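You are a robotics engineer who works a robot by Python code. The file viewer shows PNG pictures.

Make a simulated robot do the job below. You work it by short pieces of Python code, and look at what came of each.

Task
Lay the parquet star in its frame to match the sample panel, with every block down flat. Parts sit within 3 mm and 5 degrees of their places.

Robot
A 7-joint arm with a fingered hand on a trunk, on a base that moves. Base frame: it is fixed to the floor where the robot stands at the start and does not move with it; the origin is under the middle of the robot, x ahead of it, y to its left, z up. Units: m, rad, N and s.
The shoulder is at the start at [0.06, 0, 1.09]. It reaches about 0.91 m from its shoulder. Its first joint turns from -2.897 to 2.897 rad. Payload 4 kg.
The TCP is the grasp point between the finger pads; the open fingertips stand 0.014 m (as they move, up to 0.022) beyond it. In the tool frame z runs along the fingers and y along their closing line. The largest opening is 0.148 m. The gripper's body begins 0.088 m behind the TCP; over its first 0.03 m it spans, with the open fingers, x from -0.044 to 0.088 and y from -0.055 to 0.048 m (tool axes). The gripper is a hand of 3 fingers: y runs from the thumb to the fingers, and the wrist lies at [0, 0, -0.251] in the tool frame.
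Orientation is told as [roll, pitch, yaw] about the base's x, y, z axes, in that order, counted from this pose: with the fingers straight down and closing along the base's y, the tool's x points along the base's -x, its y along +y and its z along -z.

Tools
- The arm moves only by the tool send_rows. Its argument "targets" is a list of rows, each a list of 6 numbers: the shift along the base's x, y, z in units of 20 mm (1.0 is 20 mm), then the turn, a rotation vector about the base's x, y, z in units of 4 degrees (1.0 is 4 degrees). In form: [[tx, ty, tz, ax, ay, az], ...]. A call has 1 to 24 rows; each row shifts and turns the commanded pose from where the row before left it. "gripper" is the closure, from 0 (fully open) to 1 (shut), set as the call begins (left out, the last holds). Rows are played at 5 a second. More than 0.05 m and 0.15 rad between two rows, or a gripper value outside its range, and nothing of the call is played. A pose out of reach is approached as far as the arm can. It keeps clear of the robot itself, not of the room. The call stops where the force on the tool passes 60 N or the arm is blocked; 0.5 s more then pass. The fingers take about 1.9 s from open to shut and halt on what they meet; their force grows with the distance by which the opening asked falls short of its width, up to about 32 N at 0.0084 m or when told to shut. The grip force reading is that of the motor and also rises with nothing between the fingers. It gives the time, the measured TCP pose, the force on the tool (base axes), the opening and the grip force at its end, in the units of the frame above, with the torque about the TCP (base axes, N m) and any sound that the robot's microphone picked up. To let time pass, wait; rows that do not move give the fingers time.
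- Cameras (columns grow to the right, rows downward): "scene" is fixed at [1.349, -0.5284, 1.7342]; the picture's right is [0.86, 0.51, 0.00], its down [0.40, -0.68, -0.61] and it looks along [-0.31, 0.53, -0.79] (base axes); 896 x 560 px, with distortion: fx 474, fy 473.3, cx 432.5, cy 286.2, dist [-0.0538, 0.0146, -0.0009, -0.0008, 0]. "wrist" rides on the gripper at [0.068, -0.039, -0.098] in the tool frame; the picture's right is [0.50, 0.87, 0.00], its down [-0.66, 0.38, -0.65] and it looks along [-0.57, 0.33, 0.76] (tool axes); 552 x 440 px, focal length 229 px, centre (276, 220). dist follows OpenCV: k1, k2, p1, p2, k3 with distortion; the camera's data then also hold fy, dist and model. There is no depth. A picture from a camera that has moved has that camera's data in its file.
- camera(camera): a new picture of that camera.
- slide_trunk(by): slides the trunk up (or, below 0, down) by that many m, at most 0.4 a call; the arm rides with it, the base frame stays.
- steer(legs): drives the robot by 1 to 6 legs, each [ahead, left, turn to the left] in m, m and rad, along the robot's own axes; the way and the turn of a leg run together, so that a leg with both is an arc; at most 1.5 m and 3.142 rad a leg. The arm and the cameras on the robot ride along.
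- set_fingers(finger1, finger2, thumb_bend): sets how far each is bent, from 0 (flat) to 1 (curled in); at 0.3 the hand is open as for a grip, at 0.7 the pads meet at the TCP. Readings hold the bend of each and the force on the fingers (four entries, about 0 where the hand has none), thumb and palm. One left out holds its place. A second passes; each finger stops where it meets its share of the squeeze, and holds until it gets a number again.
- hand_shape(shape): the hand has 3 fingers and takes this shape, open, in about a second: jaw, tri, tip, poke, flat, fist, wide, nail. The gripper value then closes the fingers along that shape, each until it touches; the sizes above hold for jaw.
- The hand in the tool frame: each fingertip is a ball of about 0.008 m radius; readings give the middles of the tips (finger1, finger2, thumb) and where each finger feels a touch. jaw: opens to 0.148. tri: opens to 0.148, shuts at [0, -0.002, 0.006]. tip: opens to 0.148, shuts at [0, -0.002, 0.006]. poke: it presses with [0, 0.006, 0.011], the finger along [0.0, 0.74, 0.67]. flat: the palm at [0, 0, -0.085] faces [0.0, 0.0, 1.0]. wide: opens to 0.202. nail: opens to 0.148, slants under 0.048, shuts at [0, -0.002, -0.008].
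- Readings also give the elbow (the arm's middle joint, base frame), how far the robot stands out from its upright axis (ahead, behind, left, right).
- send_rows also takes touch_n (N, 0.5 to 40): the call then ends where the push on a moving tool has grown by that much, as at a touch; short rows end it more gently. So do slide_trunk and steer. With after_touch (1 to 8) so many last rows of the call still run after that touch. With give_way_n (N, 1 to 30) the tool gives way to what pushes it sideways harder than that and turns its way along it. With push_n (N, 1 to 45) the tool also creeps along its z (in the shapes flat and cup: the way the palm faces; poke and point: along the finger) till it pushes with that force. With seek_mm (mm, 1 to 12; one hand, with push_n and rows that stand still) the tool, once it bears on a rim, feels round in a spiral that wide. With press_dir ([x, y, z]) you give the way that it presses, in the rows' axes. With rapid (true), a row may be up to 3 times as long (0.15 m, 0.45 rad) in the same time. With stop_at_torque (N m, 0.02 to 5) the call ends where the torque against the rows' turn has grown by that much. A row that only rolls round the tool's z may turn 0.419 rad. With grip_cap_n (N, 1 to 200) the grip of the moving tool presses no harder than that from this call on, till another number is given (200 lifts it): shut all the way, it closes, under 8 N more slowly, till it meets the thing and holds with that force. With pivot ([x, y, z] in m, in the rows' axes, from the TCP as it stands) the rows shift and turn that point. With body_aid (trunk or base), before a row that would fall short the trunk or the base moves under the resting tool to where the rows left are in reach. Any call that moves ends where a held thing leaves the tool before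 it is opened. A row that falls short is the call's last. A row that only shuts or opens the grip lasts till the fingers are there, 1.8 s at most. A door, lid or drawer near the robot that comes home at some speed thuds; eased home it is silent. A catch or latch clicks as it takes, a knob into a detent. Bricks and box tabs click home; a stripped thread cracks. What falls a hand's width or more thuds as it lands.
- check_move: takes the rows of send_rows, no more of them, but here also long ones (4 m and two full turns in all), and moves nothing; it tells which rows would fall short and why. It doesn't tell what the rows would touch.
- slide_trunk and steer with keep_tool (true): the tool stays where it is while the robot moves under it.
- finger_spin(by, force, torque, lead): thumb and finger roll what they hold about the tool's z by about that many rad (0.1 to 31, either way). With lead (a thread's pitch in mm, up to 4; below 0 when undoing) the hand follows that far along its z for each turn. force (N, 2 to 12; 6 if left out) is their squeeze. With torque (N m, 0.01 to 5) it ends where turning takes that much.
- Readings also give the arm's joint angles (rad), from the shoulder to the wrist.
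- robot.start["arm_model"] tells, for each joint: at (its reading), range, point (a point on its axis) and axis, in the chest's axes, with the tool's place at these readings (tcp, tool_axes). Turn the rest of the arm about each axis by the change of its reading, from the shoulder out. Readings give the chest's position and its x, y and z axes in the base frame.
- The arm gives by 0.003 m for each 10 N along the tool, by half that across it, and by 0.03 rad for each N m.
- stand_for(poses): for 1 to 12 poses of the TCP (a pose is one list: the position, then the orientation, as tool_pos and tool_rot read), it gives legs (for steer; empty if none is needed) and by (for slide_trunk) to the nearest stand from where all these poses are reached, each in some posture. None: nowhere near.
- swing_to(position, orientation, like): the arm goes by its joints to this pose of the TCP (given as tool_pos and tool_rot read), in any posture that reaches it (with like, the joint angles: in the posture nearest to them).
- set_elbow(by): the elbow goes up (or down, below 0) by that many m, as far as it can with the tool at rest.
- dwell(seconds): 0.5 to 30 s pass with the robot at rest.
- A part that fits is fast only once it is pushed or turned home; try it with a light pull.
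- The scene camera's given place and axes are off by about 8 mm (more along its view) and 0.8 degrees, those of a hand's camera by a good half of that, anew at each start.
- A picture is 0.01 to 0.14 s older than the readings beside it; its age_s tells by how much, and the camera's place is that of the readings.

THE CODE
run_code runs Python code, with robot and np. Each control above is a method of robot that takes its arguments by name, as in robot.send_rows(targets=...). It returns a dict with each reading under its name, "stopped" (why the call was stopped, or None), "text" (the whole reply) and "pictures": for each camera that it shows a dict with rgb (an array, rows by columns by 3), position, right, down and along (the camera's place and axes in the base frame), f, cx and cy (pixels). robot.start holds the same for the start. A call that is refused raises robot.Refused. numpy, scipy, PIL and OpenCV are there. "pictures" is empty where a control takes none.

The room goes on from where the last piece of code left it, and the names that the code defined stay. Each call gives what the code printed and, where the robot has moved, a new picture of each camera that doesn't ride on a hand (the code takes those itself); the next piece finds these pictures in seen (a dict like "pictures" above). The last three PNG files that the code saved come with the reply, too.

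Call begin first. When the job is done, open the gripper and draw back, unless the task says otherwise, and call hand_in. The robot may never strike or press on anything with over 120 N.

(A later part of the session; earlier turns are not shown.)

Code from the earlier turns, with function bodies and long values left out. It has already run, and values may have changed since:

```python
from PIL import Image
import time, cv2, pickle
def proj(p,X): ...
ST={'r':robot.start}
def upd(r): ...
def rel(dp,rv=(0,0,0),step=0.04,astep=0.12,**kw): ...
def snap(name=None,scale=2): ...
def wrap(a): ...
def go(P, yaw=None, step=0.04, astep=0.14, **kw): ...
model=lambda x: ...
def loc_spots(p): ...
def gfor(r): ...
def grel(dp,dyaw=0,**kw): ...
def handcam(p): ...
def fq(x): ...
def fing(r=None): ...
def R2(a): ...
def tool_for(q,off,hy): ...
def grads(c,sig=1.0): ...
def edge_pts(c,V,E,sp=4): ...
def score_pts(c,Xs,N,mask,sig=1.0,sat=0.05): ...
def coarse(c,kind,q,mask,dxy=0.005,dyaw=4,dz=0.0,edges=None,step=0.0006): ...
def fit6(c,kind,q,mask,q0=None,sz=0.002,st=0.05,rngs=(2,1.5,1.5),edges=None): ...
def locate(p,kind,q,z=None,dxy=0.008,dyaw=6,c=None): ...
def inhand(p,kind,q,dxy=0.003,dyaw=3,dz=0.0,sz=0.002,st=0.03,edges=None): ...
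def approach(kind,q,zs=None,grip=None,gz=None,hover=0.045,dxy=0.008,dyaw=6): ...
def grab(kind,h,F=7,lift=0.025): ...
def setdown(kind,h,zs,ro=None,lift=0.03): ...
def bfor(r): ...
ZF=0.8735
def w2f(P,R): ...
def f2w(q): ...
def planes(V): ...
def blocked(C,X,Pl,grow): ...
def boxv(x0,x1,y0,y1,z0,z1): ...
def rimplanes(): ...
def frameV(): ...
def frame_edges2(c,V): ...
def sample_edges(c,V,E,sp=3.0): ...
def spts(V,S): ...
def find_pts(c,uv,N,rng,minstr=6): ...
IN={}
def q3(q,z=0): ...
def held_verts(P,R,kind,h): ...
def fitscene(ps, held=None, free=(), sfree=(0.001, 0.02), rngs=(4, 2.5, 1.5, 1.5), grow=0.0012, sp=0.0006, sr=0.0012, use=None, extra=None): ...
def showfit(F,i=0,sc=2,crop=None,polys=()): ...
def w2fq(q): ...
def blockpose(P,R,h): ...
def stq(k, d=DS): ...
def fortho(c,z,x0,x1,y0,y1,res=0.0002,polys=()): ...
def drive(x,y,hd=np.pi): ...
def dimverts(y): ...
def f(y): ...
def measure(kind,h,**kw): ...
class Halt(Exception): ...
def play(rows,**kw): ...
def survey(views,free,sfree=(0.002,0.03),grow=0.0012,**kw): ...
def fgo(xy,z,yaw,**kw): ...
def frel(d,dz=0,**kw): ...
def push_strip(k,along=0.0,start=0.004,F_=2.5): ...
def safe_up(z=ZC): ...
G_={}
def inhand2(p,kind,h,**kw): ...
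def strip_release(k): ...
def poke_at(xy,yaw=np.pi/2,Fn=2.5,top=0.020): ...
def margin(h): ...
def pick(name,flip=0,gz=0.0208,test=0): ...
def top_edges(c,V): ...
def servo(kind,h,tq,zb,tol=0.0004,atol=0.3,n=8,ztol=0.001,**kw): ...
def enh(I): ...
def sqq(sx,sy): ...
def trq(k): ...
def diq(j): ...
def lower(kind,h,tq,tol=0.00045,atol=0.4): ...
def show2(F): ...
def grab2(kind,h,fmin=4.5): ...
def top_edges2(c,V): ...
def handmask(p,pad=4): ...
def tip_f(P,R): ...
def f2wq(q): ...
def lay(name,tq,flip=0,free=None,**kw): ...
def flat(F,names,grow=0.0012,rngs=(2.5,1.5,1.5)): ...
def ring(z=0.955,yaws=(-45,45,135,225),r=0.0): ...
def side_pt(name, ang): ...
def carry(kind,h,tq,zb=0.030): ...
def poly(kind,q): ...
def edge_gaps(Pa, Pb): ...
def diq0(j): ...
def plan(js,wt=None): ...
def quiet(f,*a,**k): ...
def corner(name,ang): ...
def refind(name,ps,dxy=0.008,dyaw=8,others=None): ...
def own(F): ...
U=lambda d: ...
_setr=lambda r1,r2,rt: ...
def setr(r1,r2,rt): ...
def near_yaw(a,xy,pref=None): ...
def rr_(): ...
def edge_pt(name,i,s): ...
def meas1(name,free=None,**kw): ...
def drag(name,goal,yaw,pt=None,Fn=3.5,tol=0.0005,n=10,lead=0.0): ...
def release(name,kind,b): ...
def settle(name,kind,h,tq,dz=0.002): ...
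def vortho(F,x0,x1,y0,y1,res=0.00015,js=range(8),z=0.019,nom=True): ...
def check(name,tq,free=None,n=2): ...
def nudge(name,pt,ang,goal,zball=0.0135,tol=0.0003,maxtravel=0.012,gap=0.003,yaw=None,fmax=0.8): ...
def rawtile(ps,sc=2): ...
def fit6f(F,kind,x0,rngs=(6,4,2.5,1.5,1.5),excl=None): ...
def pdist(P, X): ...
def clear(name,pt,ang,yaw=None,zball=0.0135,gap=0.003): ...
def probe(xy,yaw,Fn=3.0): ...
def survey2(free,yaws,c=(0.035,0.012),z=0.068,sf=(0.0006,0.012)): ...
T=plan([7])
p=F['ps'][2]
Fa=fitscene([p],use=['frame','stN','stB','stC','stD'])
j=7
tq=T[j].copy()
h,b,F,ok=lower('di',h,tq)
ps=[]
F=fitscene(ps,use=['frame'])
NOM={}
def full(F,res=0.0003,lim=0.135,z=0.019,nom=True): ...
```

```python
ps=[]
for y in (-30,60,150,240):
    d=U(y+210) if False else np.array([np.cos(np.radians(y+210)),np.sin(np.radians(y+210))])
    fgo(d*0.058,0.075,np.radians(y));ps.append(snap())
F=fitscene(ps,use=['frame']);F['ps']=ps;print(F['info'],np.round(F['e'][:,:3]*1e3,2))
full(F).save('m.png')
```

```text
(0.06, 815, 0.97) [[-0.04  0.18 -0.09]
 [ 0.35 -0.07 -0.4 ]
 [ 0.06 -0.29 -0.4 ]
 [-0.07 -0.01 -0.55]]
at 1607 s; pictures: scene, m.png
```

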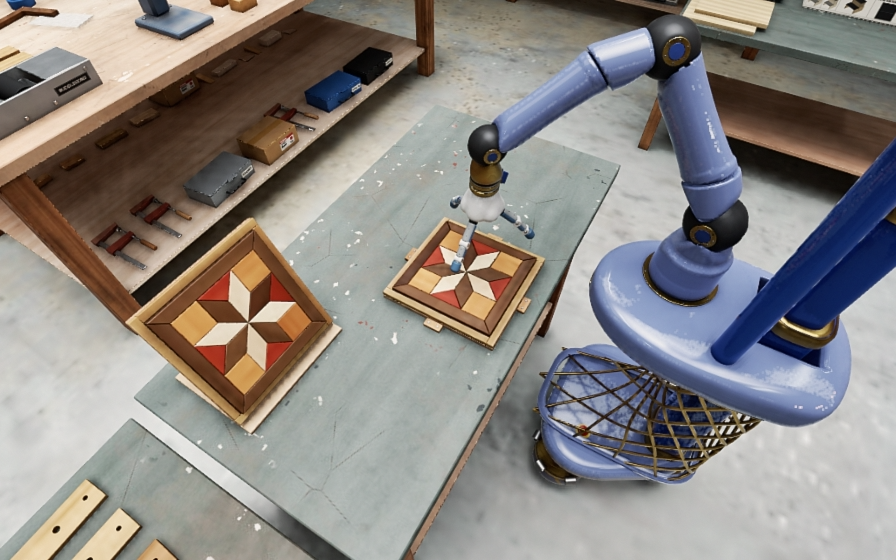

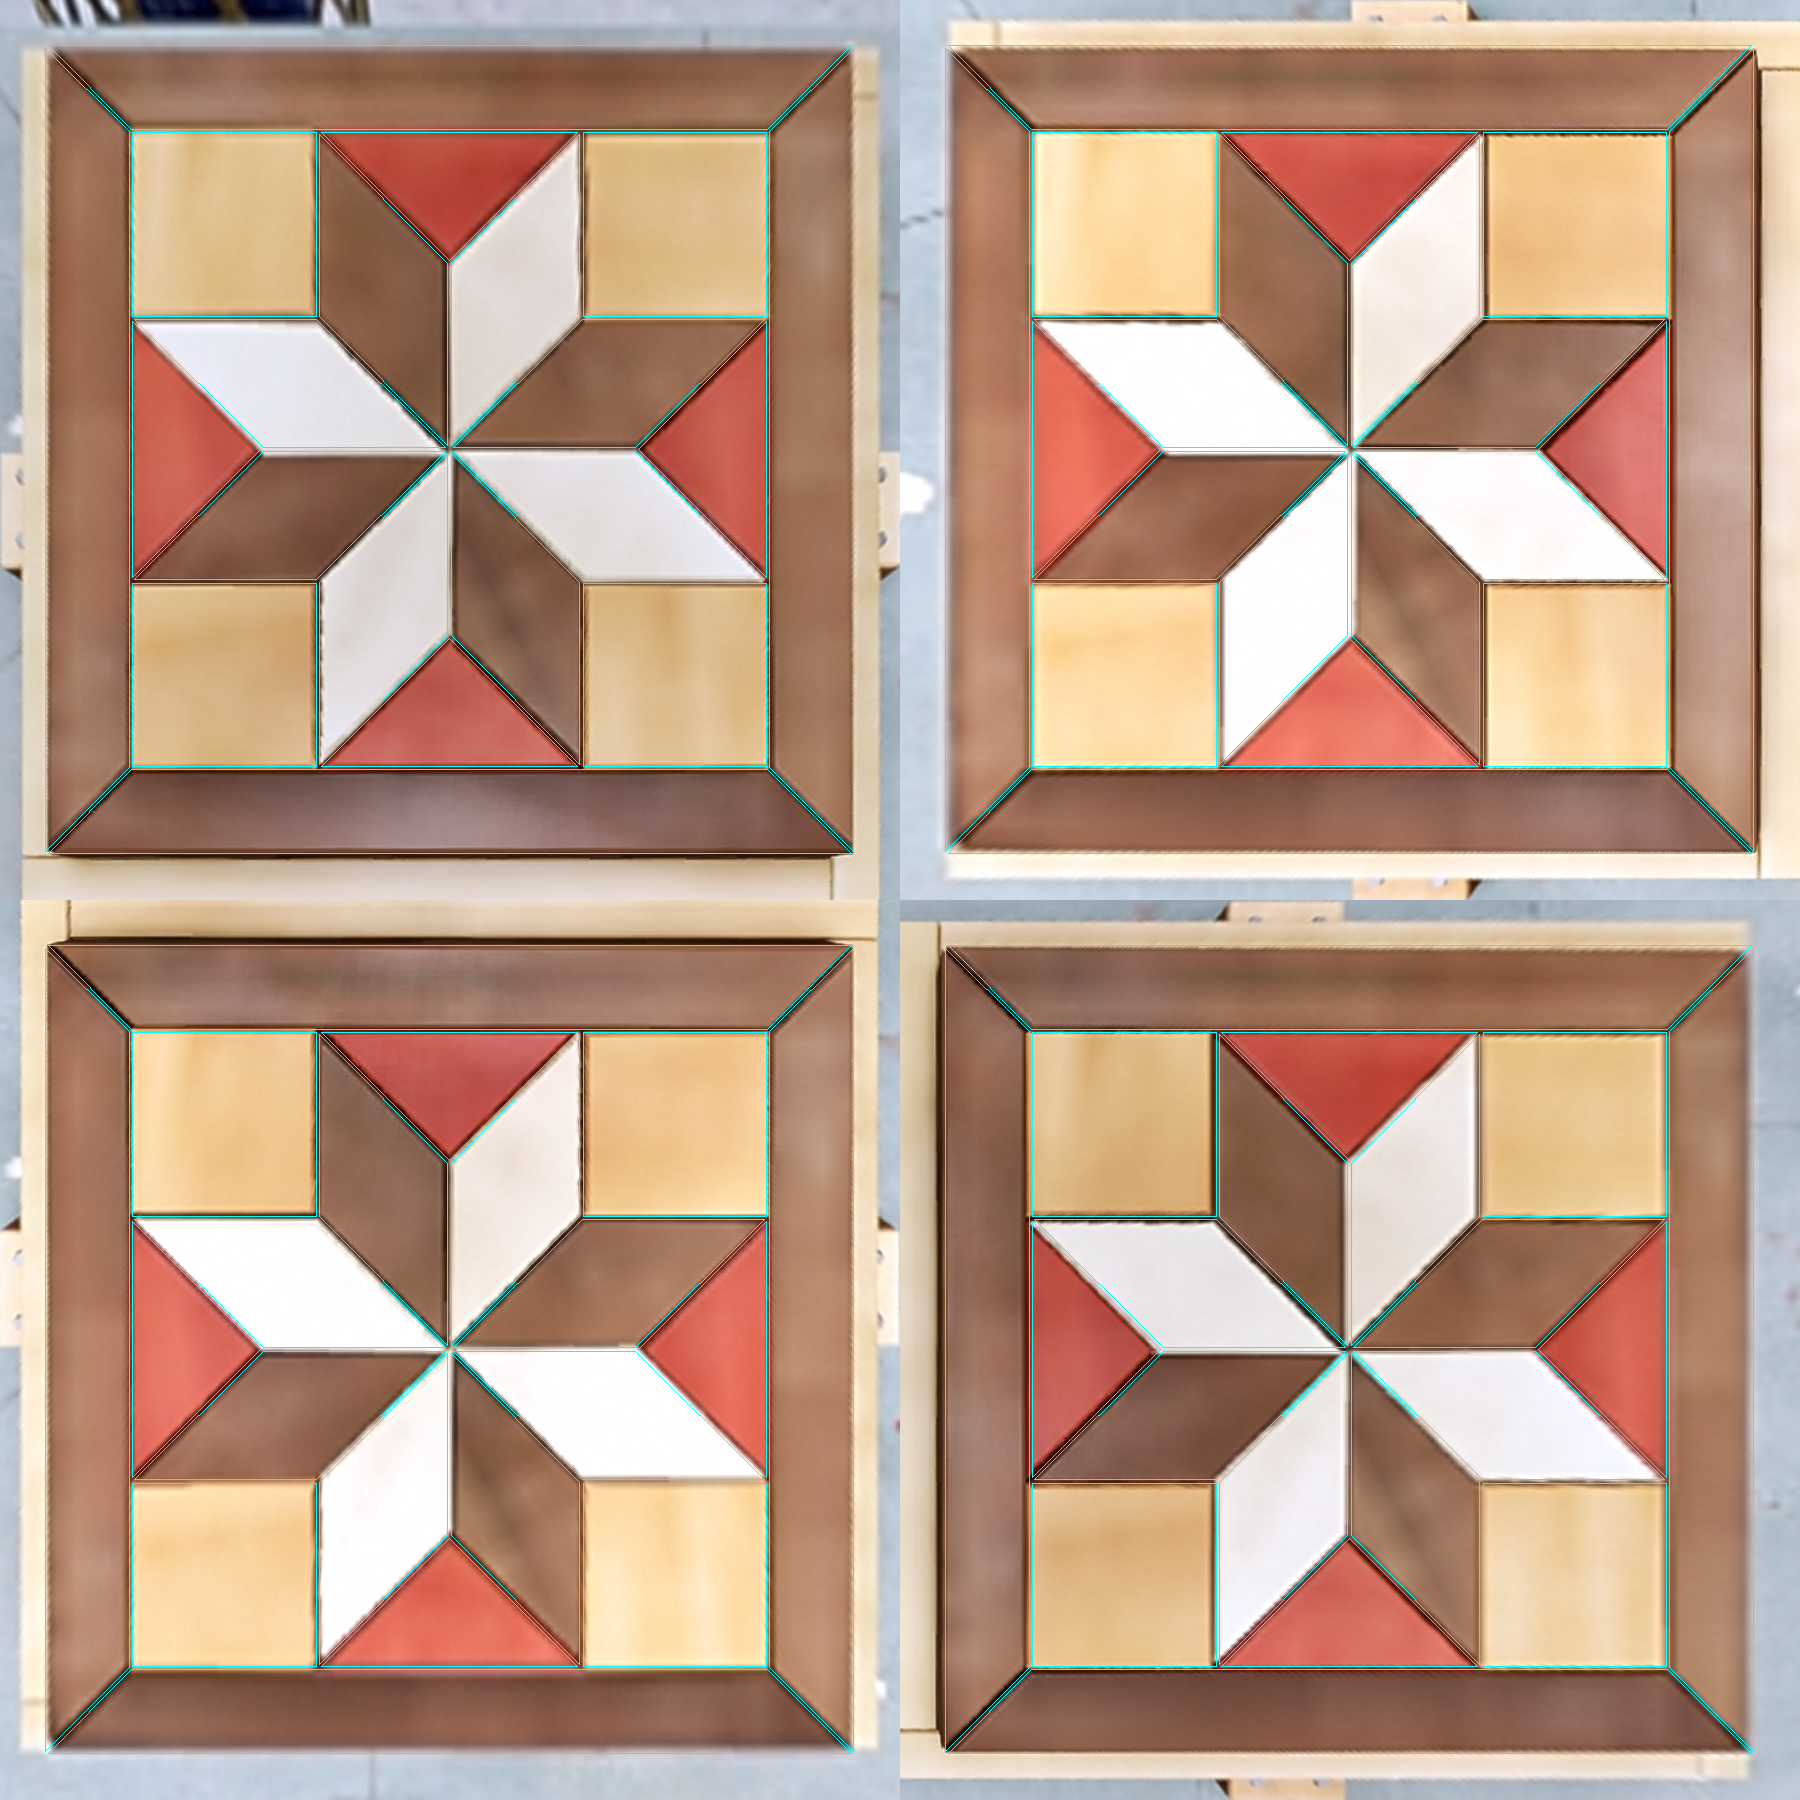

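```python
FA=F;IN0={k:[v[0],v[1].copy()] for k,v in IN.items()}
G=fitscene(ps,free=list(IN),sfree=(0.0008,0.012),rngs=(2,1.5),grow=-0.0002,sp=0.0004);G['ps']=ps;print(G['info'])
for k in IN:
    d=G['q'][k]-NOM[k];d0=IN[k][1]-NOM[k];print(k,'now',np.round(d[:2]*1e3,1),'|',round(np.hypot(*d[:2])*1e3,1),'| yaw',round(np.degrees(wrap(d[2])),1),'  earlier',round(np.hypot(*d0[:2])*1e3,1),own(G).get(k))
for k in IN:
    c3=np.r_[poly(*IN[k]).mean(0),0.02];v=[]
    for c in F['cams']:
        u=np.round(proj(c,c3[None])[0]).astype(int);v.append(c['rgb'][u[1]-3:u[1]+4,u[0]-3:u[0]+4].reshape(-1,3).mean(0))
    print(k,np.round(np.mean(v,0)))
ims=[fortho(c,0.019,-0.02,0.11,-0.11,0.02,0.00015) for c in F['cams']];w=ims[0].width;O=Image.new('RGB',(2*w,2*w))
for i,m in enumerate(ims): O.paste(m,(w*(i%2),w*(i//2)))
O.save('m.png')
```

```text
(0.23, 7987, 0.81)
stN now [ 0.2 -0.9] | 0.9 | yaw 0.1   earlier 0.6 (540, 0.93)
stC now [-0.1 -0.2] | 0.2 | yaw -0.0   earlier 0.8 (407, 0.67)
stD now [-0.1 -0.7] | 0.7 | yaw -0.1   earlier 0.6 (402, 0.66)
stB now [0.3 0.1] | 0.4 | yaw 0.1   earlier 0.4 (442, 0.76)
sqA now [-0.7  0.4] | 0.8 | yaw -0.0   earlier 1.0 (241, 0.84)
trA now [0.3 0.4] | 0.4 | yaw 0.0   earlier 1.1 (221, 0.92)
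sqB now [-0.4 -0.5] | 0.7 | yaw -0.1   earlier 0.7 (266, 0.89)
trB now [ 0.  -0.3] | 0.3 | yaw -0.1   earlier 0.7 (166, 0.69)
sqD now [-0.5 -0.5] | 0.7 | yaw 0.1   earlier 0.7 (223, 0.74)
trC now [-0.3  1.1] | 1.1 | yaw 0.1   earlier 1.0 (202, 0.83)
trD now [-1.1 -0.3] | 1.1 | yaw 0.0   earlier 0.9 (164, 0.7)
dlD now [-0.1 -0.2] | 0.3 | yaw 0.3   earlier 0.3 (237, 0.93)
ddD now [0.3 0.8] | 0.9 | yaw 0.0   earlier 0.5 (192, 0.73)
ddB now [-0.4 -1. ] | 1.1 | yaw 0.2   earlier 0.1 (219, 0.85)
sqC now [0.3 0.7] | 0.7 | yaw 0.1   earlier 0.9 (269, 0.89)
dlA now [ 0.5 -0.5] | 0.7 | yaw -0.1   earlier 0.5 (252, 0.94)
ddA now [-1.4  0.6] | 1.5 | yaw 0.1   earlier 1.4 (214, 0.86)
dlC now [-1.1  0.2] | 1.1 | yaw -0.2   earlier 0.8 (232, 0.87)
ddC now [-0.   1.4] | 1.4 | yaw -1.0   earlier 0.8 (148, 0.57)
dlB now [0.2 0.2] | 0.3 | yaw 0.2   earlier 0.4 (247, 0.93)
stN [146. 105.  92.]
stC [181. 141. 116.]
stD [142. 104.  81.]
stB [173. 126. 100.]
sqA [236. 199. 149.]
trA [218. 109.  90.]
sqB [235. 195. 143.]
trB [192.  79.  66.]
sqD [241. 208. 161.]
trC [218. 112.  95.]
trD [217. 110.  95.]
dlD [245. 242. 243.]
ddD [151. 108.  85.]
ddB [145. 106.  84.]
sqC [235. 198. 145.]
dlA [243. 240. 241.]
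ddA [142.  99.  80.]
dlC [243. 242. 245.]
ddC [139.  98.  75.]
dlB [237. 227. 221.]
at 1607 s; pictures: m.png
```

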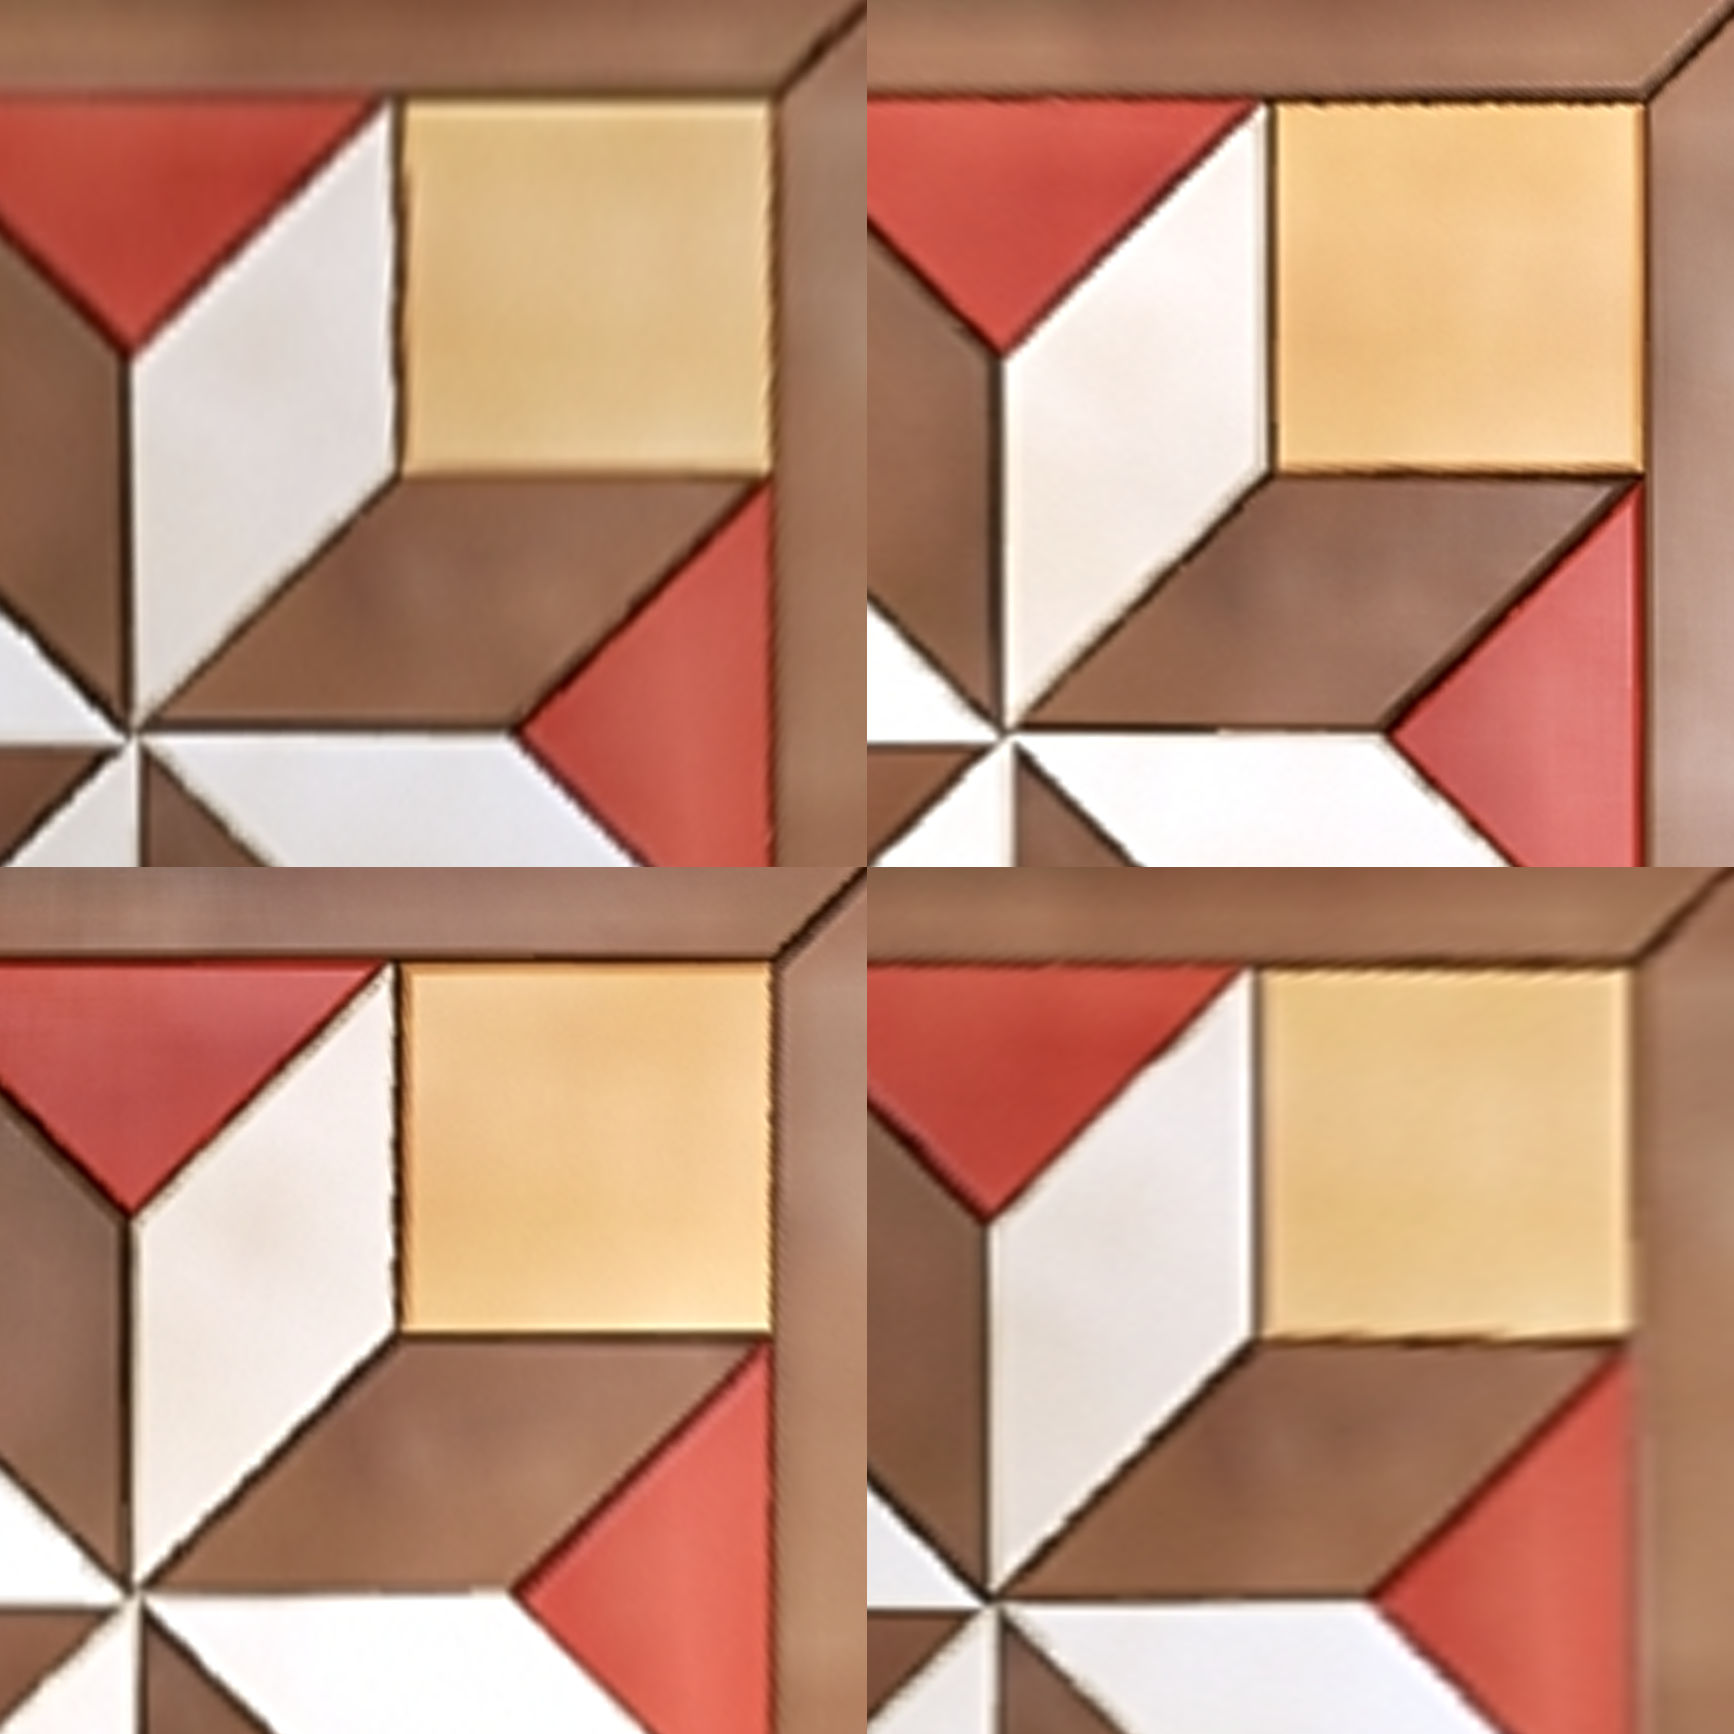

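```python
import io,contextlib
fgo((0.02,0.03),0.07,np.radians(110))
pts=[('dlC in',(0.011,0.027)),('dlC out',(0.028,0.069)),('sqC',(0.055,0.068)),('ddC out',(0.069,0.029)),('ddC in',(0.028,0.012)),('trB ref',(0.081,0.0)),('dlB out',(0.069,-0.0285)),('dlB in',(0.028,-0.0115)),('ddD',(0.02,-0.048)),('ddB',(-0.048,-0.02))]
for nm,xy in pts:
    with contextlib.redirect_stdout(io.StringIO()): o=probe(xy,np.radians(110))
    print(nm,o[0],float(o[1]),o[2])
safe_up(ZF+0.075)
```

```text
dlC in 34.3 33.16 3.8
dlC out 33.0 33.02 3.6
sqC 32.7 33.67 4.0
ddC out 34.0 33.36 3.8
ddC in 33.1 33.68 3.3
trB ref 33.1 33.49 4.5
dlB out 32.8 33.76 3.4
dlB in 32.4 33.49 3.4
ddD 33.1 33.57 3.0
ddB 33.1 33.51 3.1
at 1684 s; pictures: scene
```

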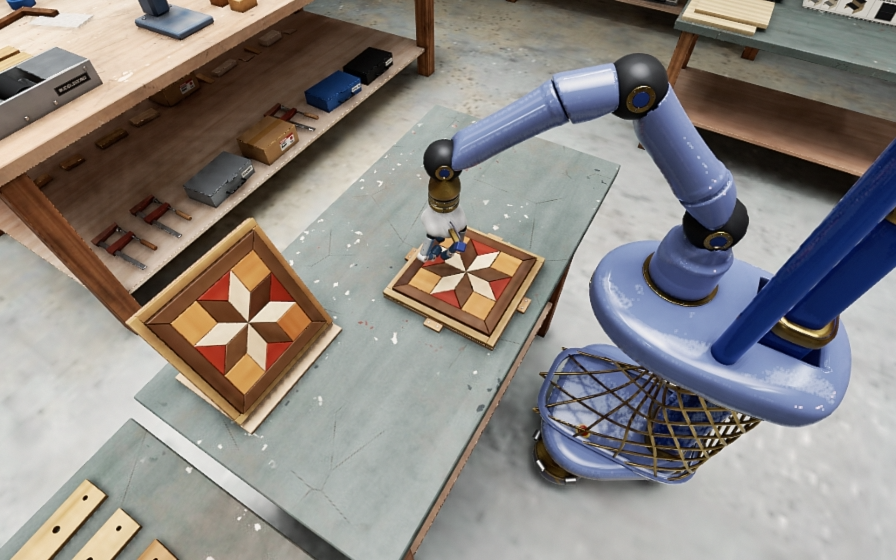

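```python
upd(robot.hand_shape(shape='wide'));ps=[]
for y in (150,240,60,-30):
    d=np.array([np.cos(np.radians(y+210)),np.sin(np.radians(y+210))])
    fgo(d*0.058,0.075,np.radians(y));ps.append(snap())
F=fitscene(ps,use=['frame']);F['ps']=ps;print(F['info'],np.round(F['e'][:,:3]*1e3,2))
G=fitscene(ps,free=list(IN),sfree=(0.0008,0.012),rngs=(2.5,2,1.5),grow=-0.0002,sp=0.0004);G['ps']=ps;print(G['info'])
for k in IN:
    d=G['q'][k]-NOM[k];print(k,np.round(d[:2]*1e3,1),'|',round(np.hypot(*d[:2])*1e3,1),'| yaw',round(np.degrees(wrap(d[2])),1),own(G).get(k))
full(F).save('m.png')
```

```text
(0.06, 803, 0.97) [[ 0.08  0.12 -0.01]
 [ 0.38  0.02  0.17]
 [-0.3  -0.08 -0.6 ]
 [-0.07  0.45 -0.49]]
(0.23, 7889, 0.82)
stN [ 0.1 -0.9] | 0.9 | yaw 0.0 (538, 0.96)
stC [-0.3 -0.2] | 0.4 | yaw -0.1 (426, 0.71)
stD [-0.  -0.7] | 0.7 | yaw -0.1 (395, 0.66)
stB [0.3 0.1] | 0.3 | yaw 0.0 (439, 0.75)
sqA [-0.7  0.5] | 0.9 | yaw 0.0 (241, 0.85)
trA [0.1 0.3] | 0.3 | yaw -0.0 (180, 0.75)
sqB [-0.5 -0.5] | 0.7 | yaw 0.1 (233, 0.8)
trB [-0.1 -0.5] | 0.5 | yaw -0.1 (179, 0.76)
sqD [-0.6 -0.4] | 0.7 | yaw 0.0 (225, 0.77)
trC [-0.4  1.1] | 1.1 | yaw 0.0 (202, 0.82)
trD [-1.1 -0.4] | 1.2 | yaw 0.1 (171, 0.71)
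dlD [-0.  -0.1] | 0.1 | yaw 0.1 (279, 1.0)
ddD [0.3 0.7] | 0.7 | yaw -0.2 (177, 0.69)
ddB [-0.  -0.9] | 0.9 | yaw 0.4 (216, 0.84)
sqC [0.1 0.5] | 0.6 | yaw 0.1 (253, 0.89)
dlA [ 0.4 -0.5] | 0.7 | yaw -0.2 (247, 0.93)
ddA [-1.4  0.5] | 1.5 | yaw 0.1 (210, 0.86)
dlC [-1.2  0.1] | 1.2 | yaw -0.1 (226, 0.86)
ddC [-0.7  1.4] | 1.5 | yaw -0.1 (161, 0.69)
dlB [0.2 0.2] | 0.3 | yaw 0.1 (262, 0.99)
at 1698 s; pictures: scene, m.png
```

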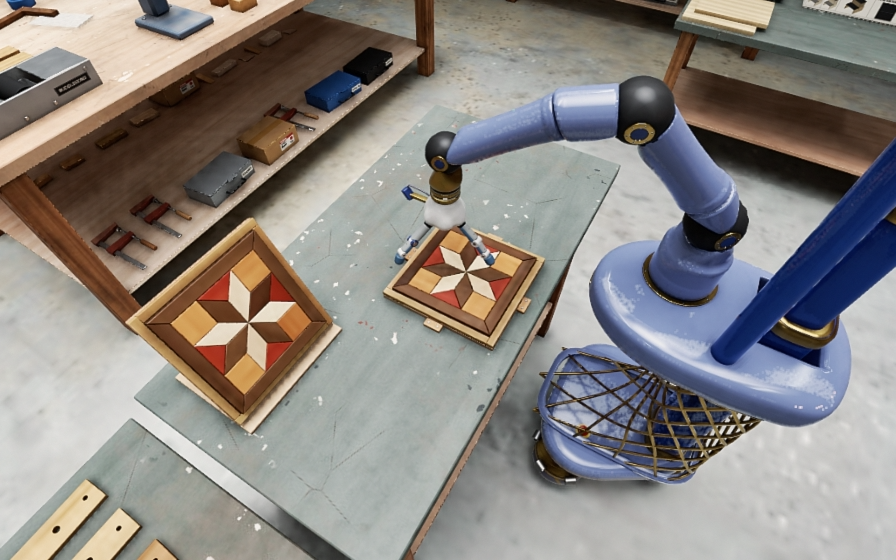

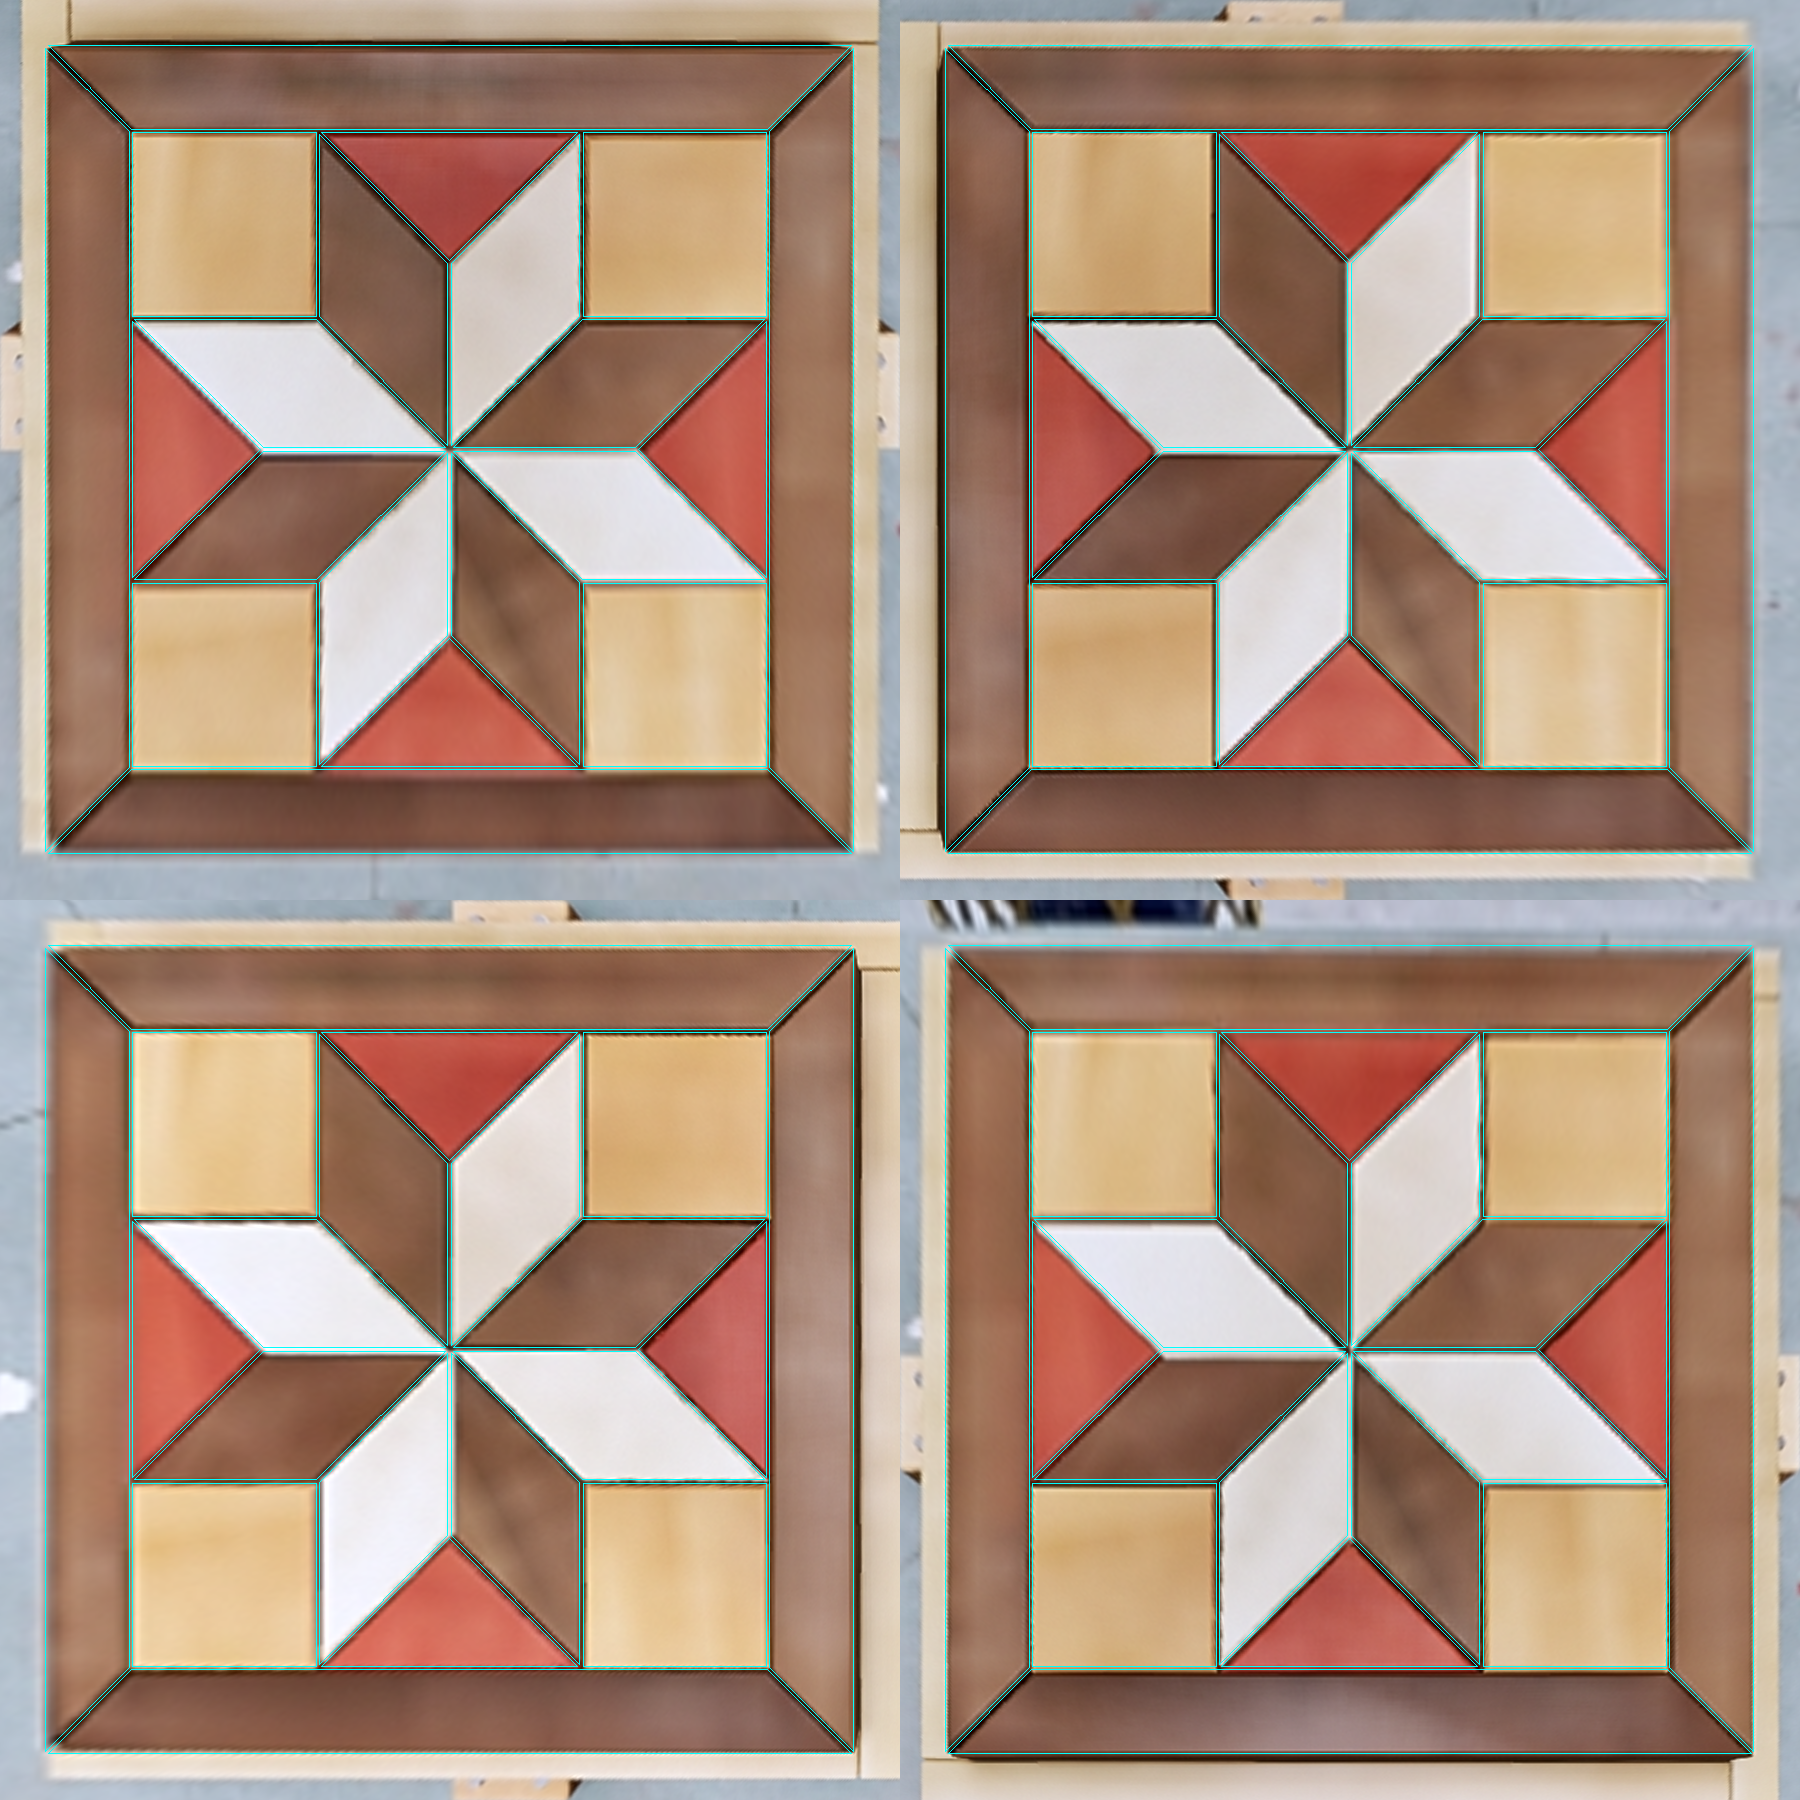

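```python
rel([0,0,0.10],step=0.03)
upd(robot.hand_shape(shape='jaw'))
go([1.12,0.40,1.10],np.radians(75),gripper=0.0)
r=upd(robot.dwell(seconds=1.5));print(r['tool_pos'],r['gripper_width'],r['force'],r.get('sound'))
sc=robot.camera(camera='scene')['pictures']['scene']['rgb']
def rect(q):
    H=cv2.getPerspectiveTransform(np.float32(q),np.float32([[40,40],[760,40],[760,760],[40,760]]));return cv2.warpPerspective(sc,H,(800,800),flags=cv2.INTER_CUBIC)
A=rect([[251,219],[333,322],[242,423],[127,322]]);B=rect([[446,217],[544,257],[493,345],[384,291]])
Image.fromarray(np.hstack([A,B])).save('m.png')
```

```text
[1.1161, 0.3995, 1.1016] 0.1468 [0.6, -0.3, 0.8] None
at 1704 s; pictures: scene, m.png
```

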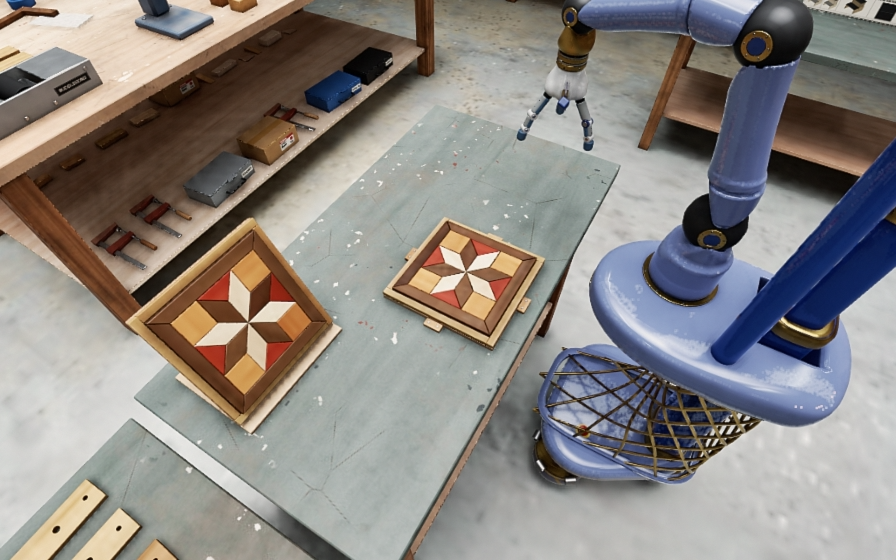

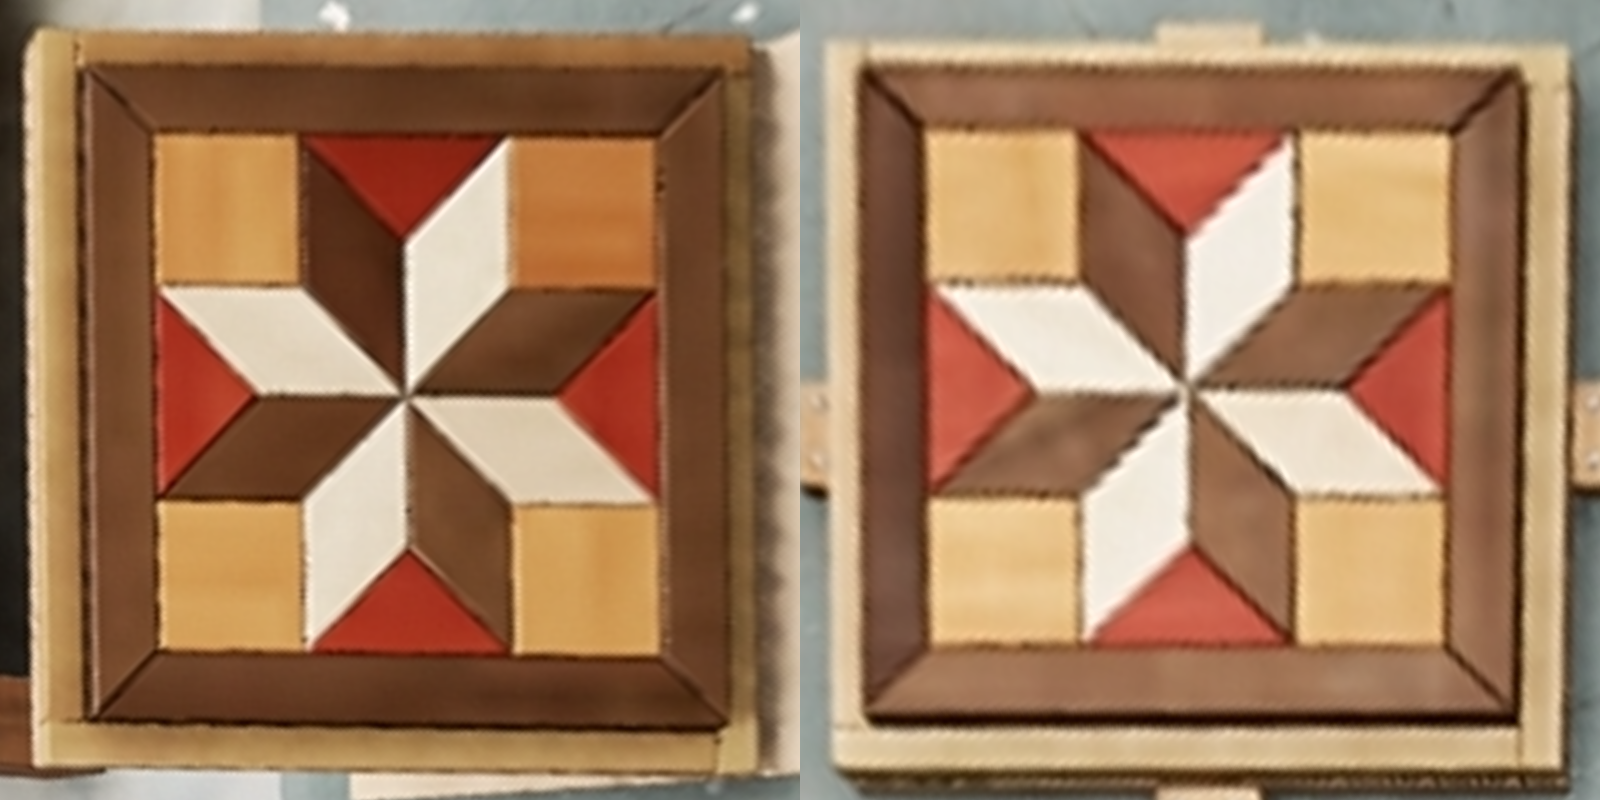

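Request:
hand_in()

```text
Handed in.
```

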